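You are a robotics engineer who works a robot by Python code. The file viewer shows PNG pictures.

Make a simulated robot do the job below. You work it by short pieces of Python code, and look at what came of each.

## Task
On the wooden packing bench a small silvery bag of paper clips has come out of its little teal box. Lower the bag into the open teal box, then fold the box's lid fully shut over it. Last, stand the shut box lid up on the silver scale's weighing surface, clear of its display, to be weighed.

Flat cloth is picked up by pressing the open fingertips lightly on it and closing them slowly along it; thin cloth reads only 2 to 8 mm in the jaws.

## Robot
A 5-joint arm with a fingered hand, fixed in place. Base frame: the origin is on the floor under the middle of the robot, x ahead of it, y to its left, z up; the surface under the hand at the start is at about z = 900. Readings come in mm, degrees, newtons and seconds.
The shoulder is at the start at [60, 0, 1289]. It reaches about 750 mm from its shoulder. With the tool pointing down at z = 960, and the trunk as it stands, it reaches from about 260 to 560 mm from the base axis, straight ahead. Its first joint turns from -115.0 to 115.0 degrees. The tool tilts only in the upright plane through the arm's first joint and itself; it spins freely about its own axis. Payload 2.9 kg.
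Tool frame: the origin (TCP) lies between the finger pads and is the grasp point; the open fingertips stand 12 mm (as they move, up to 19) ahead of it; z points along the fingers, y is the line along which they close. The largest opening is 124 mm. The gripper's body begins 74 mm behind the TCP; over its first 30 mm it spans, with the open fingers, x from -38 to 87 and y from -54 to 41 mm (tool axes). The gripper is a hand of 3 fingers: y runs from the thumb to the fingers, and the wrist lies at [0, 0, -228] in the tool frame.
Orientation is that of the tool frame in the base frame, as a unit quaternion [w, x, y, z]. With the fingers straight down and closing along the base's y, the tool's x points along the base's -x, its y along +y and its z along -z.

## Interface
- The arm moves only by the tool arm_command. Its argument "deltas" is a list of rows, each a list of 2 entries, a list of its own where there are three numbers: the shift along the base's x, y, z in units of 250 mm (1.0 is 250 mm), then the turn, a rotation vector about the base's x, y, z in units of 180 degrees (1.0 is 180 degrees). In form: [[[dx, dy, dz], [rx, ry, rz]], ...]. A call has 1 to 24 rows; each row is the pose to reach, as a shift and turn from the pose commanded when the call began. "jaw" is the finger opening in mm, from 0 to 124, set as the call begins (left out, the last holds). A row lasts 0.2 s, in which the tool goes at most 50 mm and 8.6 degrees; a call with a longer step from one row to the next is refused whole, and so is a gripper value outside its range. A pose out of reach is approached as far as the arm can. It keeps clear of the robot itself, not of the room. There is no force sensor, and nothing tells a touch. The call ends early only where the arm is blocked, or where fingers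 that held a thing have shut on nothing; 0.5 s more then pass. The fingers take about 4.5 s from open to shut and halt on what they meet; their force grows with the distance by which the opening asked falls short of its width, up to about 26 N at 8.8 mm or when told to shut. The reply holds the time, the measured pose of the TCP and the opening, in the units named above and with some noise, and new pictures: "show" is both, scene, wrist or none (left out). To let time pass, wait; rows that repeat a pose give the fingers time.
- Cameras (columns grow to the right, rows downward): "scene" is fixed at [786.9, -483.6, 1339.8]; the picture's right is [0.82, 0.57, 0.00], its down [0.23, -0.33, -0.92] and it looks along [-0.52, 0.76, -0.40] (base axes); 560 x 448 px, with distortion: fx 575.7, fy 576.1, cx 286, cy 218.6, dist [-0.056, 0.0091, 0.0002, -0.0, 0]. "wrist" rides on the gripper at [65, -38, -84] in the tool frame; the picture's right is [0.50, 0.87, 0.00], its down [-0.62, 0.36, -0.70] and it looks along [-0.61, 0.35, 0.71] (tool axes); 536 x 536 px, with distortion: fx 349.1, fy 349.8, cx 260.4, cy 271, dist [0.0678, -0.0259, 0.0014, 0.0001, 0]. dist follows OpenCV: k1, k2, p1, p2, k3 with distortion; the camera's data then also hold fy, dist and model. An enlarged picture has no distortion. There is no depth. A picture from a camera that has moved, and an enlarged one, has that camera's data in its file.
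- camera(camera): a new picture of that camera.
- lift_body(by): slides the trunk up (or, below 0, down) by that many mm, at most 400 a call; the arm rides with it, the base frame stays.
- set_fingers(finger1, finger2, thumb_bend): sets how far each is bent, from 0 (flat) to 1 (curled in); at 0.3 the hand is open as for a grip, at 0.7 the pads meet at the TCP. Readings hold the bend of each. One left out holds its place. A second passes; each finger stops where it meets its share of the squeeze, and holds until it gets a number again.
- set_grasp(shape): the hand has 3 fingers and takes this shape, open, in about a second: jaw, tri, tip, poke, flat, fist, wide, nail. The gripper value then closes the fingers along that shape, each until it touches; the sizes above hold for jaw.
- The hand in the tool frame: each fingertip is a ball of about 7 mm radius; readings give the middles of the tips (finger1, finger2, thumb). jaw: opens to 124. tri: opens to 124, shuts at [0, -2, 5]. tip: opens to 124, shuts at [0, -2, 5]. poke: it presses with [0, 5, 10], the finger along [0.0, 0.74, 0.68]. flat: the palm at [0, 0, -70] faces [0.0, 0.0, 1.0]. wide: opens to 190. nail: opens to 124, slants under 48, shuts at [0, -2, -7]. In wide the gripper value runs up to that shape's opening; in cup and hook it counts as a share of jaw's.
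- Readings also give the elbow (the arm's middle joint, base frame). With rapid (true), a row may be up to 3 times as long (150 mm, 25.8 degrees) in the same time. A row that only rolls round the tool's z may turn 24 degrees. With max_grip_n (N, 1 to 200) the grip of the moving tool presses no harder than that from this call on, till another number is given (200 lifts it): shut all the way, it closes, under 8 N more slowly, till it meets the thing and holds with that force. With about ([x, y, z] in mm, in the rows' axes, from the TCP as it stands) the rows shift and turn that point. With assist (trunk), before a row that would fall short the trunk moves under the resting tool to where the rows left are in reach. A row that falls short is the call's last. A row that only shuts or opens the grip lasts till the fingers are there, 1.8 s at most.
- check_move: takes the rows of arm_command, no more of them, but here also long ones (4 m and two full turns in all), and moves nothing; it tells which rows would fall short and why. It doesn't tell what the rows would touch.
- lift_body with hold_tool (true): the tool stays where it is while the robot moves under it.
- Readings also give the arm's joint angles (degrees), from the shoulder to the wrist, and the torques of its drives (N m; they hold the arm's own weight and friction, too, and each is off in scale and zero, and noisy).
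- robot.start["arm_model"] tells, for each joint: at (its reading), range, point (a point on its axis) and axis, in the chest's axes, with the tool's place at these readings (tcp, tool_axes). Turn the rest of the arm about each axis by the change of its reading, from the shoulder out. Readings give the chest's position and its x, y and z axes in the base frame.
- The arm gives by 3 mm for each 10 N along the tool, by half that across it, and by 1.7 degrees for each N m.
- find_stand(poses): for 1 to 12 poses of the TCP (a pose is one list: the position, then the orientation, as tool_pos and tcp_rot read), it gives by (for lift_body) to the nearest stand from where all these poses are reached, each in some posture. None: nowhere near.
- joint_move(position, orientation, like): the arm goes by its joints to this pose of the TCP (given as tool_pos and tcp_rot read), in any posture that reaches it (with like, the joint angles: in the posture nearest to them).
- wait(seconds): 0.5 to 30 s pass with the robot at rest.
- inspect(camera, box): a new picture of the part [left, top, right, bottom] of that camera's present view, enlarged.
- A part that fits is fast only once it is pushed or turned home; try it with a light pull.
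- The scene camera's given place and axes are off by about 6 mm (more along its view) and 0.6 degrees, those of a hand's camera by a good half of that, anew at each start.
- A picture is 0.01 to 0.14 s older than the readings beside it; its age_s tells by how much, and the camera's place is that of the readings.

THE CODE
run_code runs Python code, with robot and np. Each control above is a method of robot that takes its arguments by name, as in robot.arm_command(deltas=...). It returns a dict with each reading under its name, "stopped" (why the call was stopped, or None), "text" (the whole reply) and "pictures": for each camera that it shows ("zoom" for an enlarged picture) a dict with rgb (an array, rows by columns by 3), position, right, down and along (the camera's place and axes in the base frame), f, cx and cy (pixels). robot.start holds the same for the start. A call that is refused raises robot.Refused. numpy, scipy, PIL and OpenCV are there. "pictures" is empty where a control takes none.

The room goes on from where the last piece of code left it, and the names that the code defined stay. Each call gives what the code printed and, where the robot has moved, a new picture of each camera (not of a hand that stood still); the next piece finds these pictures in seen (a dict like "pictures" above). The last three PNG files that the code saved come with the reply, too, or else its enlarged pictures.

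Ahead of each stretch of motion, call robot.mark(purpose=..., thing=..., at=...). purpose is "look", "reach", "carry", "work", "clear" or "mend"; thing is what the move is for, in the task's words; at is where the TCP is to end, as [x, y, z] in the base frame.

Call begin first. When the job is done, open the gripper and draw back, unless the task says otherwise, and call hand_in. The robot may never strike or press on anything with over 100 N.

Request:
begin()

```text
The code runs in /workdir/runs/start0.
clock: 0.0
tool_pos: [331.0, 177.0, 1164.5]
tcp_rot: [0.0, -0.001, 1.0, -0.001]
width: 123.8
shape: jaw
bend: [0.3, 0.3, 0.3]
fingertips: [[59.1, 33.8, 5.0], [-59.7, 34.5, 5.1], [-0.9, -69.3, 4.5]]
joint angles: [-33.1, 23.9, 0.0, 115.8, 0.0, 40.4, -56.9]
joint torques: [-0.11, -5.24, -0.69, -1.97, -0.01, -0.05, -0.04]
elbow: [184.6, 83.5, 1545.4]
trunk travel left (down, up): [-830.0, 160.0]
chest position: [0.4, 3.2, 1289.1]
chest axes: [[1.0, -0.0002, -0.0002], [0.0002, 1.0, -0.0018], [0.0002, 0.0018, 1.0]]
at 0 s; pictures: scene, wrist
```

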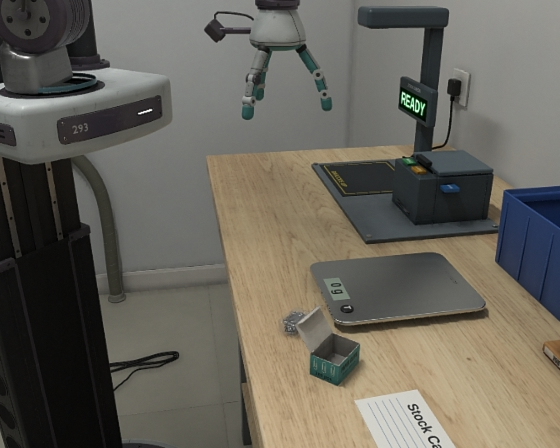

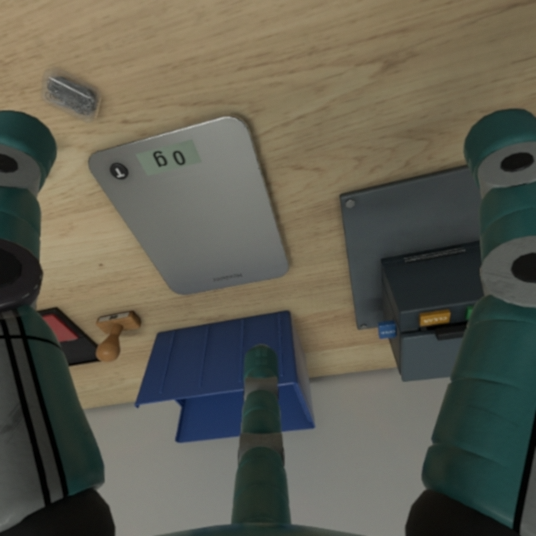

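```python
import json
s=robot.start
for k,v in s.items():
    if k!='pictures': print(k,':',v)
for c,p in s['pictures'].items():
    print(c,{k:v for k,v in p.items() if k!='rgb'})
r=robot.inspect(camera='scene',box=[270,295,380,395])
print(r['text'])
z1=r['pictures']['zoom']
print({k:v for k,v in z1.items() if k!='rgb'},z1['rgb'].shape)
r=robot.inspect(camera='wrist',box=[20,50,120,140])
z2=r['pictures']['zoom']
r=robot.inspect(camera='scene',box=[300,235,500,345])
z3=r['pictures']['zoom']
```

```text
stopped : None
text : clock: 0.0
tool_pos: [331.0, 177.0, 1164.5]
tcp_rot: [0.0, -0.001, 1.0, -0.001]
width: 123.8
shape: jaw
bend: [0.3, 0.3, 0.3]
fingertips: [[59.1, 33.8, 5.0], [-59.7, 34.5, 5.1], [-0.9, -69.3, 4.5]]
joint angles: [-33.1, 23.9, 0.0, 115.8, 0.0, 40.4, -56.9]
joint torques: [-0.11, -5.24, -0.69, -1.97, -0.01, -0.05, -0.04]
elbow: [184.6, 83.5, 1545.4]
trunk travel left (down, up): [-830.0, 160.0]
chest position: [0.4, 3.2, 1289.1]
chest axes: [[1.0, -0.0002, -0.0002], [0.0002, 1.0, -0.0018], [0.0002, 0.0018, 1.0]]
clock : 0.0
tool_pos : [331.0, 177.0, 1164.5]
tcp_rot : [0.0, -0.001, 1.0, -0.001]
width : 123.8
shape : jaw
bend : [0.3, 0.3, 0.3]
fingertips : [[59.1, 33.8, 5.0], [-59.7, 34.5, 5.1], [-0.9, -69.3, 4.5]]
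joint angles : [-33.1, 23.9, 0.0, 115.8, 0.0, 40.4, -56.9]
joint torques : [-0.11, -5.24, -0.69, -1.97, -0.01, -0.05, -0.04]
elbow : [184.6, 83.5, 1545.4]
trunk travel left (down, up) : [-830.0, 160.0]
chest position : [0.4, 3.2, 1289.1]
chest axes : [[1.0, -0.0002, -0.0002], [0.0002, 1.0, -0.0018], [0.0002, 0.0018, 1.0]]
arm_model : {'at': [-33.06, 23.86, 0.0, 115.75, 0.0, 40.36, -56.93], 'range': [[-112.0, 112.0], [-18.0, 155.0], [0.0, 0.0], [2.0, 147.0], [0.0, 0.0], [-115.0, 115.0], [-172.0, 172.0]], 'point': [[59.7, -2.2, -99.9], [59.7, -2.3, 0.1], [89.6, 17.0, 80.8], [184.5, 78.5, 255.7], [244.9, 117.8, 222.0], [328.4, 172.4, 104.9], [328.5, 172.5, 34.9]], 'axis': [[0.0002, 0.0018, -1.0], [-0.5455, 0.8381, 0.0014], [0.0, 0.0, 0.0], [-0.5455, 0.8381, 0.0014], [0.0, 0.0, 0.0], [-0.5455, 0.8381, 0.0014], [0.0006, 0.0021, -1.0]], 'slides': [False, False, False, False, False, False, False], 'tcp': [328.6, 172.9, -123.2], 'tool_axes': [[-1.0, 0.0002, -0.0006], [0.0002, 1.0, 0.0021], [0.0006, 0.0021, -1.0]]}
scene {'position': array([ 786.9, -483.6, 1339.8]), 'right': array([0.8242, 0.5662, 0.    ]), 'down': array([ 0.2254, -0.3281, -0.9174]), 'along': array([-0.5194,  0.7561, -0.3981]), 'f': 575.7, 'cx': 286.0, 'cy': 218.6, 'fy': 576.1, 'dist': array([-0.056 ,  0.0091,  0.0002, -0.    ,  0.    ]), 'model': 'radial', 'age_s': 0.023}
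wrist {'position': array([ 264.9,  141. , 1249.4]), 'right': array([-0.4991,  0.8665, -0.0011]), 'down': array([0.6188, 0.3573, 0.6995]), 'along': array([ 0.6066,  0.3484, -0.7146]), 'f': 349.1, 'cx': 260.4, 'cy': 271.0, 'fy': 349.8, 'dist': array([ 0.0678, -0.0259,  0.0014,  0.0001,  0.    ]), 'model': 'radial', 'age_s': 0.034}
4.41 times; it has an f, cx and cy of its own
{'position': array([ 786.9, -483.6, 1339.8]), 'right': array([0.8242, 0.5662, 0.    ]), 'down': array([ 0.2254, -0.3281, -0.9174]), 'along': array([-0.5194,  0.7561, -0.3981]), 'f': 2539.9, 'cx': 106.6, 'cy': -337.4, 'age_s': 0.023} (445, 560, 3)
at 0 s; pictures: 002_zoom.png, 003_zoom.png, 004_zoom.png
```

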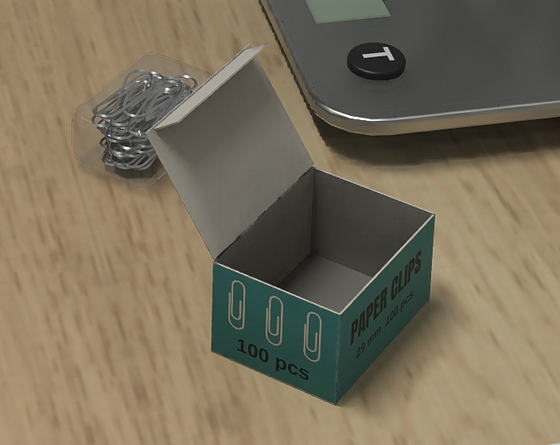

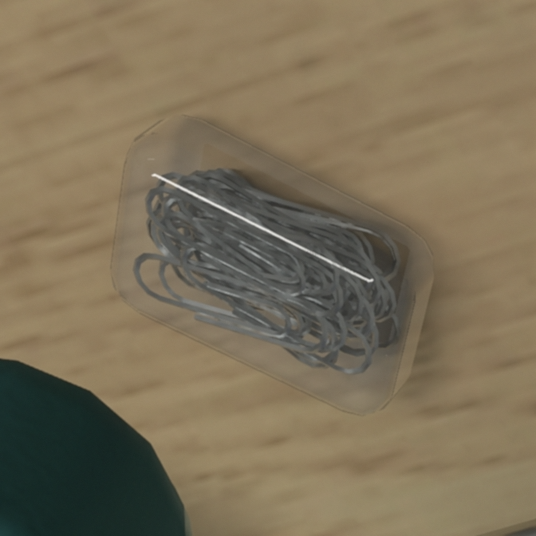

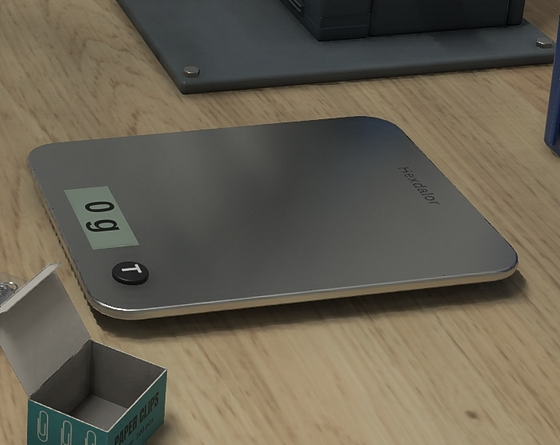

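```python
import cv2
from PIL import Image, ImageDraw
from scipy.spatial.transform import Rotation as Rot
np.set_printoptions(precision=2,suppress=True)
def ray(p,u,v):
    if 'dist' in p:
        K=np.array([[p['f'],0,p['cx']],[0,p.get('fy',p['f']),p['cy']],[0,0,1]])
        x,y=cv2.undistortPoints(np.array([[[u,v]]],float),K,np.array(p['dist']))[0,0]
    else:
        x,y=(u-p['cx'])/p['f'],(v-p['cy'])/p['f']
    d=np.array(p['right'])*x+np.array(p['down'])*y+np.array(p['along'])
    return np.array(p['position'],float),d/np.linalg.norm(d)
def onz(p,u,v,z):
    o,d=ray(p,u,v); return o+d*(z-o[2])/d[2]
def proj(p,X):
    X=np.atleast_2d(X)-p['position']
    c=np.stack([X@p['right'],X@p['down'],X@p['along']],1)
    if 'dist' in p:
        K=np.array([[p['f'],0,p['cx']],[0,p.get('fy',p['f']),p['cy']],[0,0,1]])
        return cv2.projectPoints(c,np.zeros(3),np.zeros(3),K,np.array(p['dist']))[0][:,0]
    return np.stack([c[:,0]/c[:,2]*p['f']+p['cx'],c[:,1]/c[:,2]*p['f']+p['cy']],1)
def tri(rs):
    A=np.zeros((3,3));b=np.zeros(3)
    for o,d in rs:
        M=np.eye(3)-np.outer(d,d);A+=M;b+=M@o
    X=np.linalg.solve(A,b)
    return X,[float(np.linalg.norm(np.cross(X-o,d))) for o,d in rs]
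def save(p,name,sc=2,grid=False):
    im=Image.fromarray(p['rgb']); im=im.resize((im.width*sc,im.height*sc),Image.BICUBIC)
    im.save(name); return im
def zoom(cam,box):
    return robot.inspect(camera=cam,box=box)['pictures']['zoom']
S0=s['pictures']['scene'];W0=s['pictures']['wrist']
zb=zoom('scene',[280,305,373,388])
save(zb,'a.png')
zt=zoom('wrist',[80,105,260,285]); save(zt,'b.png')
zg=zoom('wrist',[320,170,500,350]); save(zg,'c.png')
print(zb['rgb'].shape)
```

```text
(445, 560, 3)
at 0 s; pictures: a.png, b.png, c.png
```

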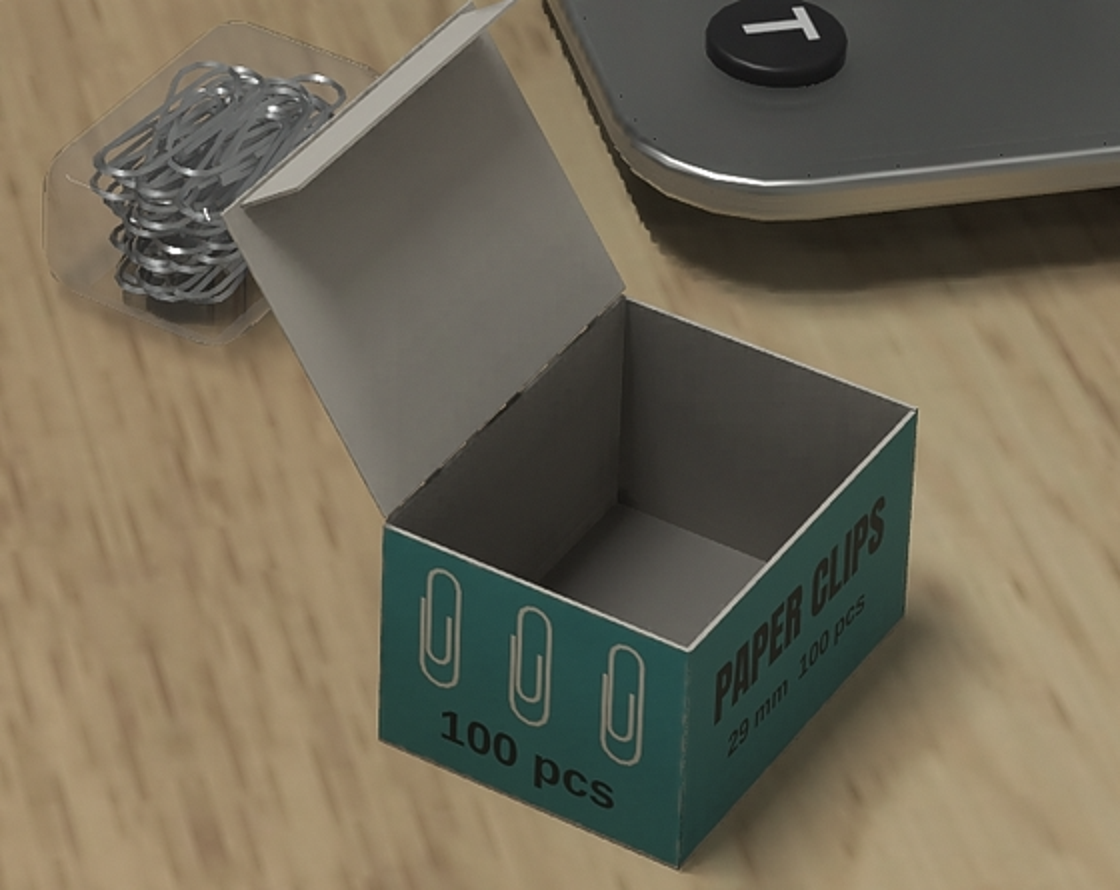

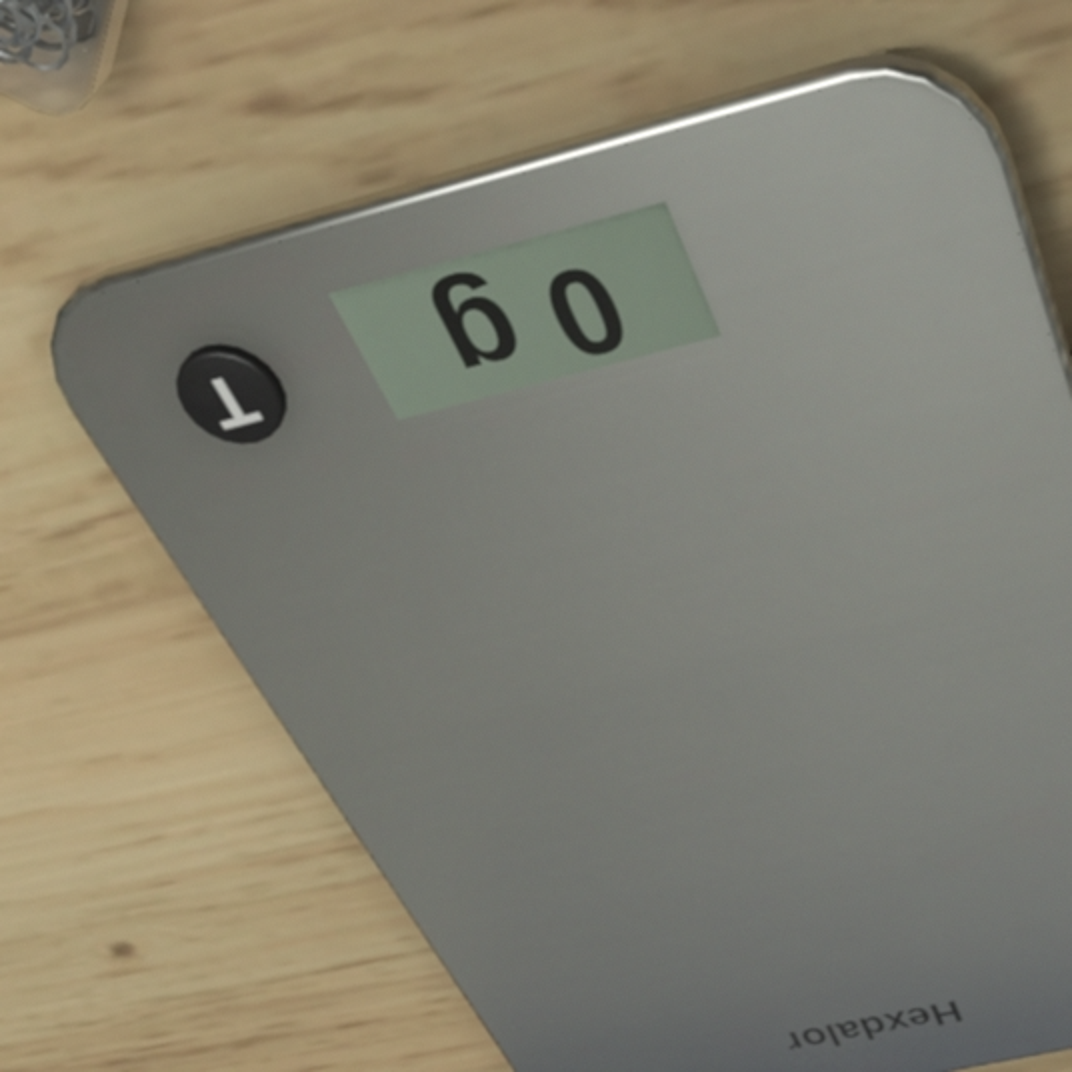

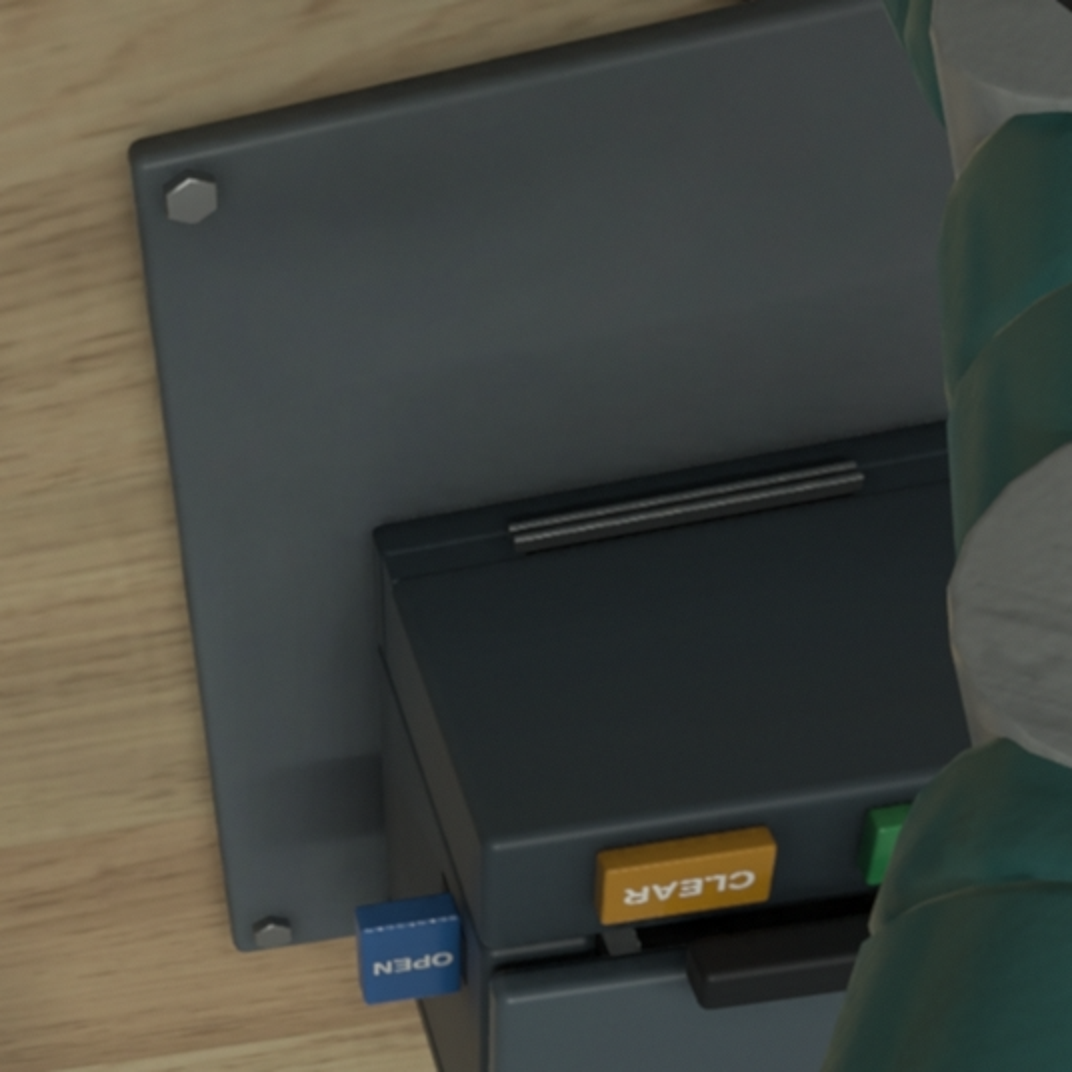

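```python
def h(u,v): return ((u+.5)/2-.5,(v+.5)/2-.5)
pairs=[(ray(zb,*h(776,25)),ray(zt,*h(231,398))),
 (ray(z3,64,190.5),ray(zt,*h(666,202))),(ray(z3,107.5,186),ray(zt,*h(720,335))),
 (ray(z3,139,245),ray(zt,*h(399,419))),(ray(z3,92,249.5),ray(zt,*h(329,295))),
 (ray(z3,190.5,69.5),ray(zg,*h(191,201))),(ray(z3,542.5,42),ray(zg,*h(272,935)))]
for p in pairs: print(tri(p))
for z in (900,):
    for n,uv in dict(bl=(380,740),bf=(679,868),br=(905,615)).items(): print(n,onz(zb,*h(*uv),z))
for z in (928,930,932,934):
    print(z,[onz(zb,*h(*uv),z) for uv in [(385,524),(689,652),(917,408),(625,295)]])
print('bag',tri([ray(z2,270,265),ray(z1,143,113)]))
for z in (900,910,920):
    print(z,[onz(z2,*uv,z) for uv in [(125,150),(185,115),(420,235),(433,280),(408,380),(365,415),(135,308),(111,275)]])
print('scale',[onz(W0,*uv,915) for uv in [(85,153),(243,111),(292,276),(175,296)]])
```

```text
(array([485.1 , 104.37, 928.22]), [3.3000726875742545, 3.3000726875741537])
(array([418.19, 154.45, 926.5 ]), [3.467453775010139, 3.4674537750101555])
(array([434.68, 170.84, 926.9 ]), [3.168299708296409, 3.1682997082964253])
(array([476.28, 129.74, 925.91]), [3.4173587929700706, 3.417358792970238])
(array([459.75, 112.85, 926.12]), [3.822751398856658, 3.822751398856569])
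(array([401.29, 330.68, 924.25]), [2.412913548838388, 2.4129135488383144])
(array([566.28, 496.81, 922.56]), [0.9216667418245332, 0.9216667418245867])
bl [498.42 -14.06 900.  ]
bf [536.47 -13.85 900.  ]
br [536.14  38.71 900.  ]
928 [array([497.65, -12.68, 928.  ]), array([536.12, -13.12, 928.  ]), array([535.74,  39.33, 928.  ]), array([497.49,  39.72, 928.  ])]
930 [array([499.06, -14.97, 930.  ]), array([537.34, -15.41, 930.  ]), array([536.96,  36.79, 930.  ]), array([498.9 ,  37.18, 930.  ])]
932 [array([500.46, -17.26, 932.  ]), array([538.56, -17.69, 932.  ]), array([538.18,  34.25, 932.  ]), array([500.3 ,  34.64, 932.  ])]
934 [array([501.87, -19.54, 934.  ]), array([539.77, -19.98, 934.  ]), array([539.4 ,  31.71, 934.  ]), array([501.71,  32.09, 934.  ])]
bag (array([438.36,  49.47, 919.25]), [3.8997739068192243, 3.899773906819206])
900 [array([445.09,  22.75, 900.  ]), array([434.65,  30.52, 900.  ]), array([434.25,  67.7 , 900.  ]), array([440.53,  71.26, 900.  ]), array([459.99,  71.28, 900.  ]), array([470.22,  65.95, 900.  ]), array([471.04,  27.56, 900.  ]), array([467.26,  23.26, 900.  ])]
910 [array([439.93,  26.14, 910.  ]), array([429.79,  33.68, 910.  ]), array([429.4,  69.8, 910. ]), array([435.5 ,  73.26, 910.  ]), array([454.41,  73.28, 910.  ]), array([464.34,  68.09, 910.  ]), array([465.14,  30.8 , 910.  ]), array([461.47,  26.63, 910.  ])]
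920 [array([434.77,  29.52, 920.  ]), array([424.93,  36.84, 920.  ]), array([424.55,  71.9 , 920.  ]), array([430.48,  75.25, 920.  ]), array([448.83,  75.27, 920.  ]), array([458.47,  70.24, 920.  ]), array([459.24,  34.05, 920.  ]), array([455.68,  30.  , 920.  ])]
scale [array([493.84,  71.36, 915.  ]), array([378.82, 187.72, 915.  ]), array([535.51, 345.94, 915.  ]), array([653.4 , 222.88, 915.  ])]
at 0 s; pictures: none, as the robot has not moved
```

```python
zh=zoom('scene',[195,0,355,128]); 
def Rq(q): return Rot.from_quat([q[1],q[2],q[3],q[0]])
def tipsw(r): return np.array(r['tool_pos'])+Rq(r['tcp_rot']).apply(np.array(r['fingertips']))
def over(p,name,pts=(),lines=(),sc=2,circ=None):
    im=Image.fromarray(p['rgb']); im=im.resize((im.width*sc,im.height*sc),Image.BICUBIC); d=ImageDraw.Draw(im)
    for X in pts:
        u,v=(proj(p,X)[0]+.5)*sc-.5
        d.line([u-5,v,u+5,v],fill='red'); d.line([u,v-5,u,v+5],fill='red')
        if circ:
            rr=circ*p['f']*sc/((np.array(X)-p['position'])@p['along']); d.ellipse([u-rr,v-rr,u+rr,v+rr],outline='yellow')
    for L in lines:
        uv=(proj(p,np.array(L))+.5)*sc-.5
        d.line([tuple(x) for x in uv],fill='red')
    im.save(name)
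over(zh,'a.png',tipsw(s),circ=7)
zbag=zoom('scene',[262,290,355,364]); save(zbag,'b.png')
print([onz(S0,*uv,905) for uv in [(207,156),(254,447)]])
```

```text
[array([-171.3 ,  557.33,  905.  ]), array([ 516.65, -146.47,  905.  ])]
at 0 s; pictures: a.png, b.png
```

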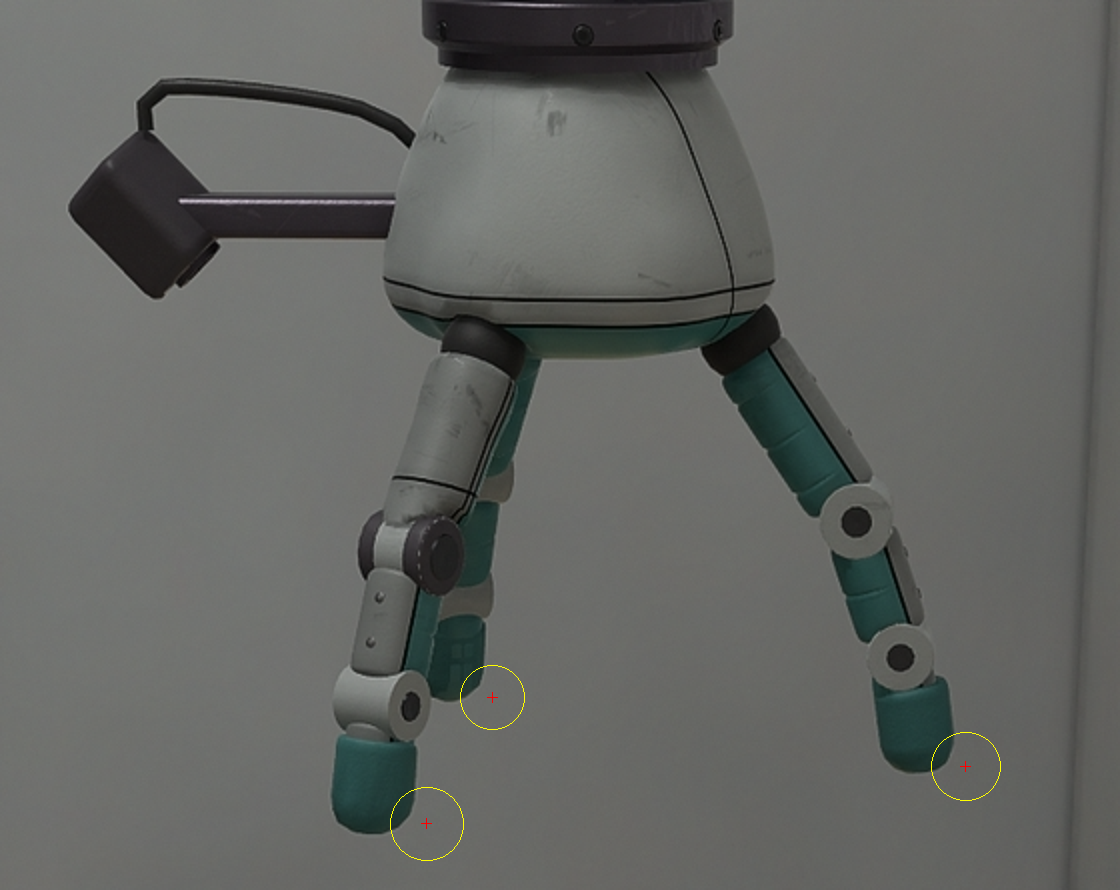

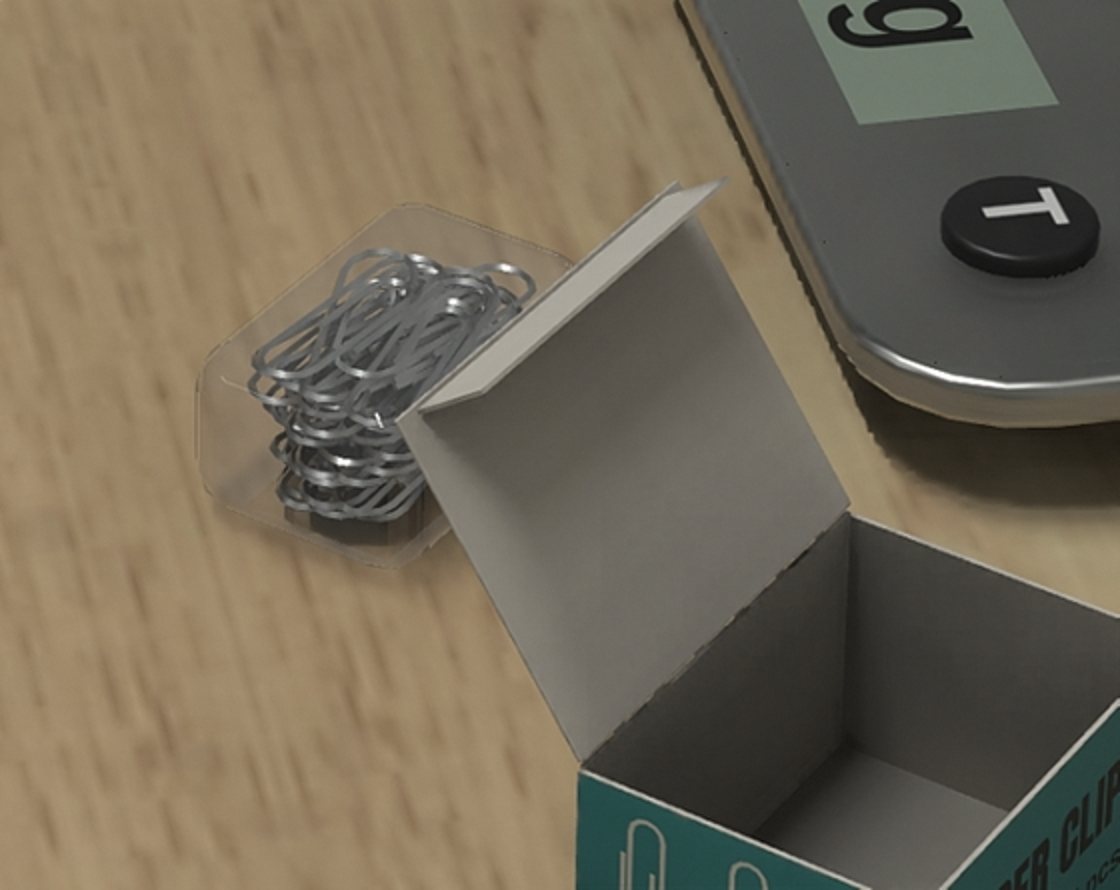

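```python
from scipy.optimize import least_squares
# observations: (picture, 'scene' or tool rotation, point name or known xyz, u, v, sigma in px)
def camR(p): return np.stack([p['right'],p['down'],p['along']],1)
def corr(p,x):
    q=dict(p); R=camR(p); U,_,Vt=np.linalg.svd(R); R=U@Vt
    R2=R@Rot.from_rotvec(np.radians(x[3:6])).as_matrix()
    q['position']=np.array(p['position'])+R@x[:3]; q['right'],q['down'],q['along']=R2.T
    return q
def is_scene(p): return np.linalg.norm(np.array(p['position'])-S0['position'])<1
OBS=[]
def ob(p,n,uv,sig=1.0): OBS.append((p,n,np.array(uv,float),sig))
for n,a,b in [('T',(zb,h(776,25)),(zt,h(231,398))),('d1',(z3,(64,190.5)),(zt,h(666,202))),('d2',(z3,(107.5,186)),(zt,h(720,335))),
  ('d3',(z3,(139,245)),(zt,h(399,419))),('d4',(z3,(92,249.5)),(zt,h(329,295))),('s1',(z3,(190.5,69.5)),(zg,h(191,201))),('s2',(z3,(542.5,42)),(zg,h(272,935)))]:
    ob(a[0],n,a[1],1.5);ob(b[0],n,b[1],2.)
tw=tipsw(s)
ob(zh,tw[2],h(373,797),2.5);ob(zh,tw[1],h(917,738),2.5);ob(zh,tw[0],h(449,668),2.5)
BOXO=[]
def boxpts(b):
    cx,cy,z0,yaw,W,L,H,ang,LL=b
    R=Rot.from_euler('z',yaw,degrees=True); a=np.radians(ang)
    d={'t--':(-W/2,-L/2,H),'t+-':(W/2,-L/2,H),'t++':(W/2,L/2,H),'t-+':(-W/2,L/2,H),
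       'b--':(-W/2,-L/2,0),'b+-':(W/2,-L/2,0),'b++':(W/2,L/2,0),'b-+':(-W/2,L/2,0),
       'l-':(-W/2+LL*np.cos(a),-L/2,H+LL*np.sin(a)),'l+':(-W/2+LL*np.cos(a),L/2,H+LL*np.sin(a))}
    return {k:R.apply(v)+[cx,cy,z0] for k,v in d.items()}
for n,uv in {'b--':(380,740),'b+-':(679,868),'b++':(905,615),'t--':(385,524),'t+-':(689,652),'t++':(917,408),'t-+':(625,295),'l-':(223,212)}.items(): ob(zb,'B'+n,h(*uv),1.)
ob(zbag,'Bl+',h(675,181),1.)
def solve():
    global XS,XW,BOX,PTS
    names=sorted({n for _,n,_,_ in OBS if isinstance(n,str) and n[0]!='B'})
    x0=list(np.zeros(12))+[517,12,905,0,38,52,29,115,38]
    for n in names: x0+=list(tri([ray(p,*uv) for p,m,uv,_ in OBS if isinstance(m,str) and m==n])[0])
    def f(x):
        res=list(x[:6]/[5,5,8,.5,.5,.5])+list(x[6:12]/[2.5,2.5,3.5,.3,.3,.3])
        bp=boxpts(x[12:21])
        for p,n,uv,sg in OBS:
            X=n if not isinstance(n,str) else (bp[n[1:]] if n[0]=='B' else x[21+3*names.index(n):24+3*names.index(n)])
            res+=list((proj(corr(p,x[:6] if is_scene(p) else x[6:12]),X)[0]-uv)/sg)
        return np.array(res)
    r=least_squares(f,np.array(x0,float))
    sd=np.sqrt(np.diag(np.linalg.inv(r.jac.T@r.jac)))
    XS,XW,BOX=r.x[:6],r.x[6:12],r.x[12:21]; PTS={n:r.x[21+3*i:24+3*i] for i,n in enumerate(names)}
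    print('scene',XS,'wrist',XW,'\nbox',BOX,'\nsd',sd[12:21],'\nrms',np.sqrt(np.mean(r.fun**2)),'max',np.abs(r.fun).max()); print(PTS)
    return r
def C(p): return corr(p,XS if is_scene(p) else XW)
r=solve()
print('bag',tri([ray(C(z2),270,265),ray(C(z1),143,113)]))
over(C(W0),'a.png',tw,circ=8)
def quat(yaw):
    q=(Rot.from_euler('z',yaw,degrees=True)*Rq([0,0,1,0])).as_quat(); return [q[3],q[0],q[1],q[2]]
print(robot.find_stand(poses=[[423,50,925]+quat(30),[570,12,945]+quat(30),[545,12,995]+quat(30),[520,210,945]+quat(0),[520,210,1050]+quat(0)])['text'])
```

```text
scene [ 5.28  0.93  0.65 -0.32  0.33 -0.  ] wrist [ 0.03  0.07  0.54  0.04 -0.04  0.04] 
box [-1100.62  3061.2  -1823.74    -0.06   271.81   372.1    206.54   124.05
   277.81] 
sd [14193883.87 26573060.8  23727947.65        0.35  2039426.94  2791907.98
  1549710.18        0.58  2084397.57] 
rms 0.3527968530144616 max 1.0553594890886786
{'T': array([492.23, 105.69, 922.33]), 'd1': array([424.66, 157.07, 919.36]), 'd2': array([441.44, 173.68, 919.63]), 'd3': array([483.42, 131.53, 919.58]), 'd4': array([466.63, 114.52, 919.91]), 's1': array([407.76, 338.65, 914.14]), 's2': array([575.73, 507.27, 913.13])}
bag (array([444.53,  50.46, 913.78]), [0.1404838161298145, 0.14048381612985286])
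by: None
at 0 s; pictures: scene, wrist, a.png
```

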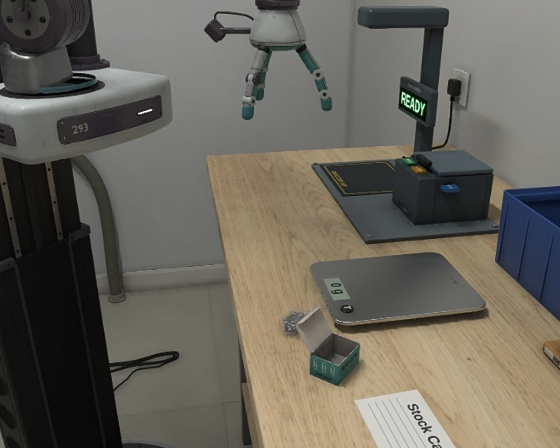

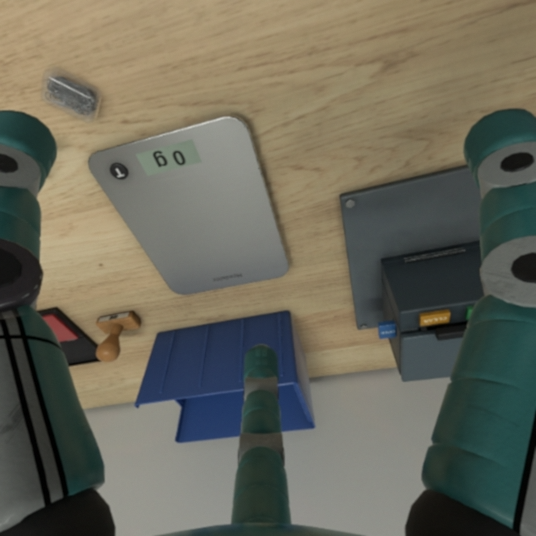

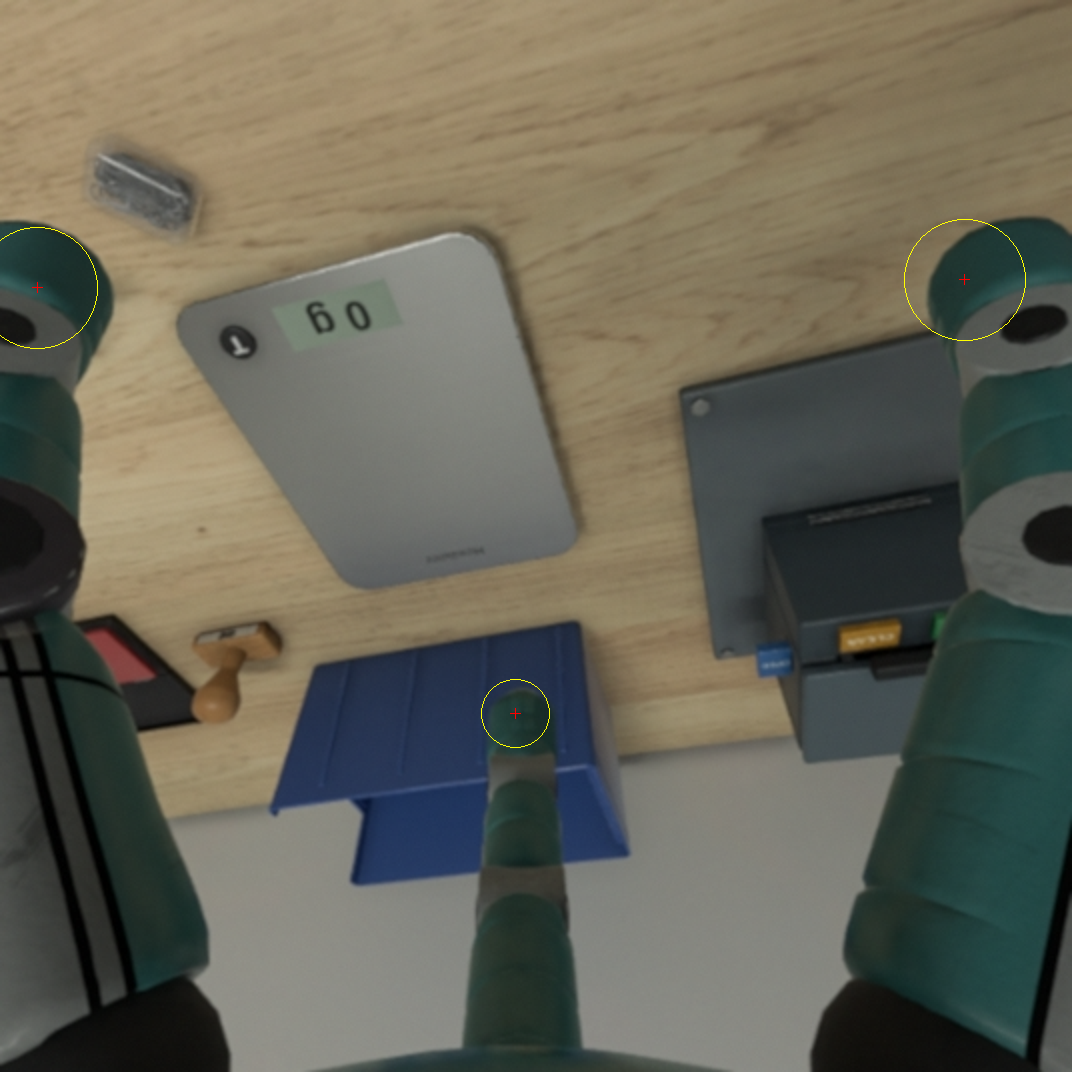

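```python
import inspect as _i
ZP=[900,2.]
def solve(show=True):
    global XS,XW,BOX,PTS
    names=sorted({n for _,n,_,_ in OBS if isinstance(n,str) and n[0]!='B'})
    x0=list(np.zeros(12))+[517,12,900,0,38,52,29,120,38]
    for n in names: x0+=list(tri([ray(p,*uv) for p,m,uv,_ in OBS if isinstance(m,str) and m==n])[0])
    def f(x):
        res=list(x[:6]/[5,5,8,.5,.5,.5])+list(x[6:12]/[2.5,2.5,3.5,.3,.3,.3])+[(x[14]-ZP[0])/ZP[1]]
        bp=boxpts(x[12:21])
        for p,n,uv,sg in OBS:
            X=n if not isinstance(n,str) else (bp[n[1:]] if n[0]=='B' else x[21+3*names.index(n):24+3*names.index(n)])
            res+=list((proj(corr(p,x[:6] if is_scene(p) else x[6:12]),X)[0]-uv)/sg)
        return np.array(res)
    r=least_squares(f,np.array(x0,float))
    sd=np.sqrt(np.diag(np.linalg.inv(r.jac.T@r.jac)))
    XS,XW,BOX=r.x[:6],r.x[6:12],r.x[12:21]; PTS={n:r.x[21+3*i:24+3*i] for i,n in enumerate(names)}
    print('scene',XS,'wrist',XW,'\nbox',BOX,'\nsd',sd[12:21],'\nrms',np.sqrt(np.mean(r.fun**2)),'max',np.abs(r.fun).max())
    if show: print(PTS)
    return r
r=solve(False)
def Rtool(yaw,tilt=0,az=0):
    ax=np.array([np.sin(np.radians(az)),-np.cos(np.radians(az)),0])
    return Rot.from_rotvec(ax*np.radians(tilt))*Rot.from_euler('z',yaw,degrees=True)*Rq([0,0,1,0])
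def wcam(pos,R):
    R0=Rq(s['tcp_rot']); q=dict(W0); D=R*R0.inv()
    q['position']=np.array(pos)+D.apply(W0['position']-np.array(s['tool_pos']))
    for k in ('right','down','along'): q[k]=D.apply(W0[k])
    return q
def fingers(pos,R,rr):
    out=[]
    for a in (30,150,270):
        e=np.array([np.cos(np.radians(a)),np.sin(np.radians(a)),0]);z=np.array([0,0,1.])
        t=(69-rr)/62
        out.append(np.array(pos)+R.apply([e*32-72*z,e*(55-18*t)+(-40+8*t)*z,e*(65-45*t)-10*z,e*rr+(5+28*t*(1-t))*z]))
    return out
def sim(pos,R,rr):
    p=wcam(pos,R); im=Image.new('RGB',(536,536),'white'); d=ImageDraw.Draw(im)
    for F in fingers(pos,R,rr):
        for a,b in zip(F[:-1],F[1:]):
            for t in np.linspace(0,1,10):
                X=a+(b-a)*t; u,v=proj(p,X)[0]; q=8.5*349/((X-p['position'])@p['along']); d.ellipse([u-q,v-q,u+q,v+q],fill='gray')
    bp=boxpts(BOX)
    for L in EDGES: d.line([tuple(x) for x in proj(p,np.array([bp[k] for k in L]))],fill='red')
    d.line([tuple(x) for x in proj(p,np.array([[444+a*15,50+b*22,920] for a,b in [(-1,-1),(1,-1),(1,1),(-1,1),(-1,-1)]]))],fill='blue')
    return im
EDGES=[['t--','t+-','t++','t-+','t--'],['b--','b+-','b++','b-+','b--'],['t--','l-','l+','t-+'],['t--','b--'],['t+-','b+-'],['t++','b++'],['t-+','b-+']]
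M=Image.new('RGB',(536*3,536*2))
for i,(pos,yaw,rr) in enumerate([([400,80,1060],20,50),([420,55,1030],30,41),([427,50,1000],30,41),([427,50,975],30,41),([427,50,950],30,41),([427,50,926],30,41)]):
    M.paste(sim(pos,Rtool(yaw),rr),(536*(i%3),536*(i//3)))
M.save('a.png')
```

```text
scene [ 5.28  0.93  0.65 -0.32  0.33 -0.  ] wrist [ 0.03  0.07  0.54  0.04 -0.04  0.04] 
box [528.7   10.86 900.    -0.06  37.71  51.62  28.65 124.05  38.54] 
sd [3.06 4.24 2.   0.34 0.29 0.41 0.29 0.53 0.3 ] 
rms 0.3500725120672282 max 1.0553621276139524
at 0 s; pictures: a.png
```

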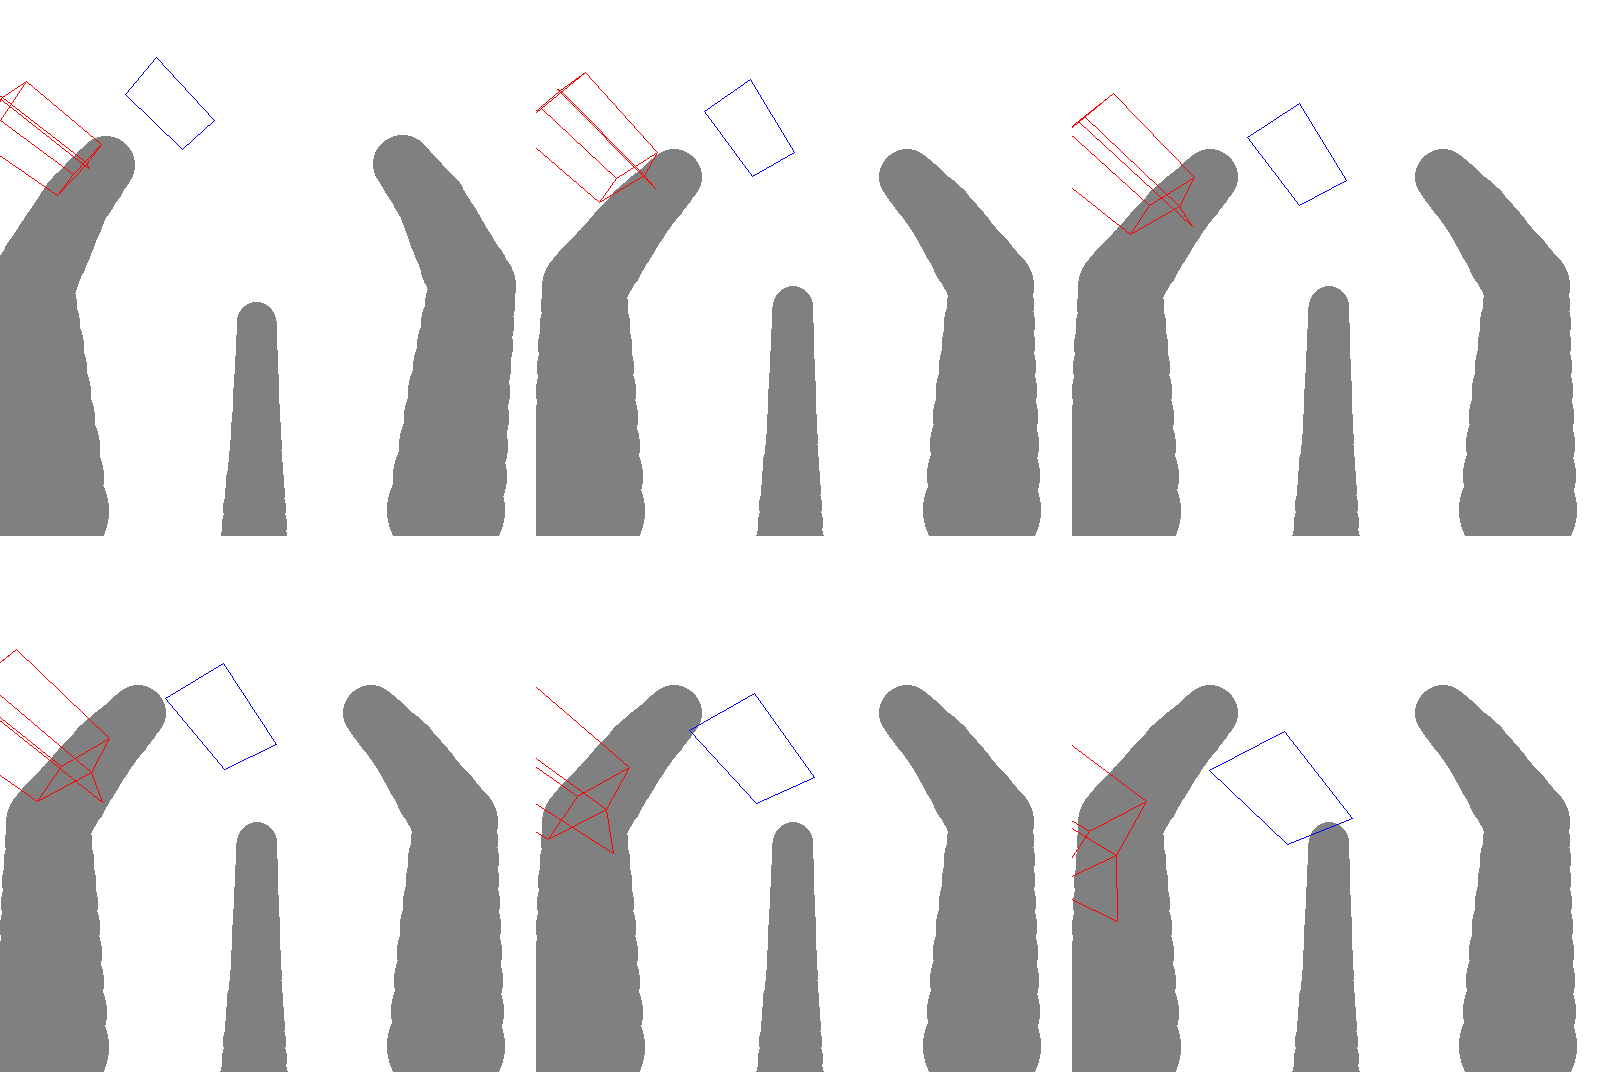

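```python
CP=np.array(s['tool_pos'],float); CR=Rtool(0)
LOG=[]
def rows_for(poses):
    return [[list(map(float,(np.array(p)-CP)/250)),list(map(float,(R*CR.inv()).as_rotvec()/np.pi))] for p,R in poses]
def rep(r):
    global last
    last=r; LOG.append(r)
    e=(Rq(r['tcp_rot'])*CR.inv()).as_rotvec()*180/np.pi
    print('t',r['clock'],'stopped',r['stopped'],'pos',r['tool_pos'],'cmd',CP,'roterr',e,'w',r['width'],'bend',r['bend'])
    print('tips',r['fingertips'],'\nworld',tipsw(r).round(1).tolist(),'\nq',r['joint angles'],'tau',r['joint torques'])
def go(poses,**kw):
    global CP,CR
    r=robot.arm_command(deltas=rows_for(poses),**kw)
    CP=np.array(poses[-1][0],float); CR=poses[-1][1]
    rep(r)
    if r['stopped']: print(r['text'])
    return r
def ease(t): return t*t*(3-2*t)
def line(p,R,n,e=ease):
    dv=(R*CR.inv()).as_rotvec()
    return [(CP+(np.array(p)-CP)*e(t),Rot.from_rotvec(dv*e(t))*CR) for t in np.arange(1,n+1)/n]
def bez(ctrl,R,n,e=ease):
    dv=(R*CR.inv()).as_rotvec(); out=[]
    for t in np.arange(1,n+1)/n:
        u=e(t); P=[CP]+[np.array(c,float) for c in ctrl]
        while len(P)>1: P=[a+(b-a)*u for a,b in zip(P[:-1],P[1:])]
        out.append((P[0],Rot.from_rotvec(dv*u)*CR))
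    return out
P=bez([[415,65,1110],[425,52,1020]],Rtool(30),11)
print(robot.check_move(deltas=rows_for(P))['text'])
robot.mark(purpose='reach',thing='bag of paper clips',at=[427,50,926])
r=go(P,jaw=70)
```

```text
every row is in reach
fingertips at the last pose, as now bent (base frame): [[355.0, 51.0, 1015.0], [457.0, 110.0, 1015.0], [457.0, -9.0, 1015.0]]
t 2.8 stopped None pos [424.5, 50.8, 1019.2] cmd [ 425.   52. 1020.] roterr [ 0.03 -0.11 -0.09] w 69.7 bend [0.48, 0.48, 0.47]
tips [[35.7, 21.0, 5.3], [-35.8, 21.1, 4.5], [-0.1, -41.7, 5.3]] 
world [[383.1, 51.2, 1013.8], [445.0, 86.9, 1014.8], [445.4, 14.7, 1013.9]] 
q [-7.9, 51.5, 0.0, 106.3, 0.0, 22.0, -112.0] tau [-0.67, -7.25, -0.79, -1.87, -0.01, 0.01, 0.02]
at 3 s; pictures: scene, wrist
```

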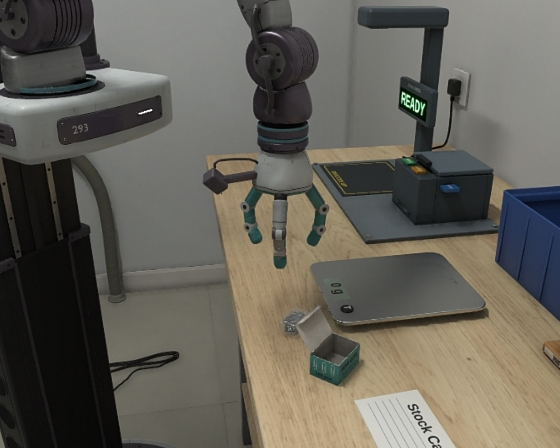

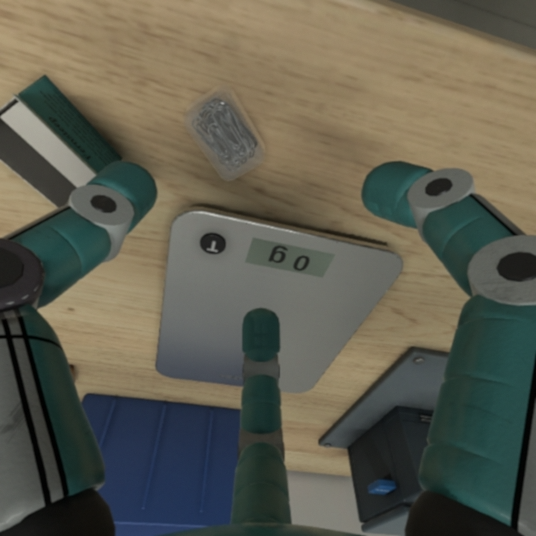

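```python
r1=last; W1=seen['wrist']
w1bag=zoom('wrist',[170,80,280,190]); save(w1bag,'a.png')
w1box=zoom('wrist',[0,65,150,215]); save(w1box,'b.png')
w1sc=zoom('wrist',[190,190,340,340]); save(w1sc,'c.png')
w1s1=zoom('wrist',[370,315,460,405])
s1h=zoom('scene',[235,185,340,275])
```

```text
at 3 s; pictures: a.png, b.png, c.png
```

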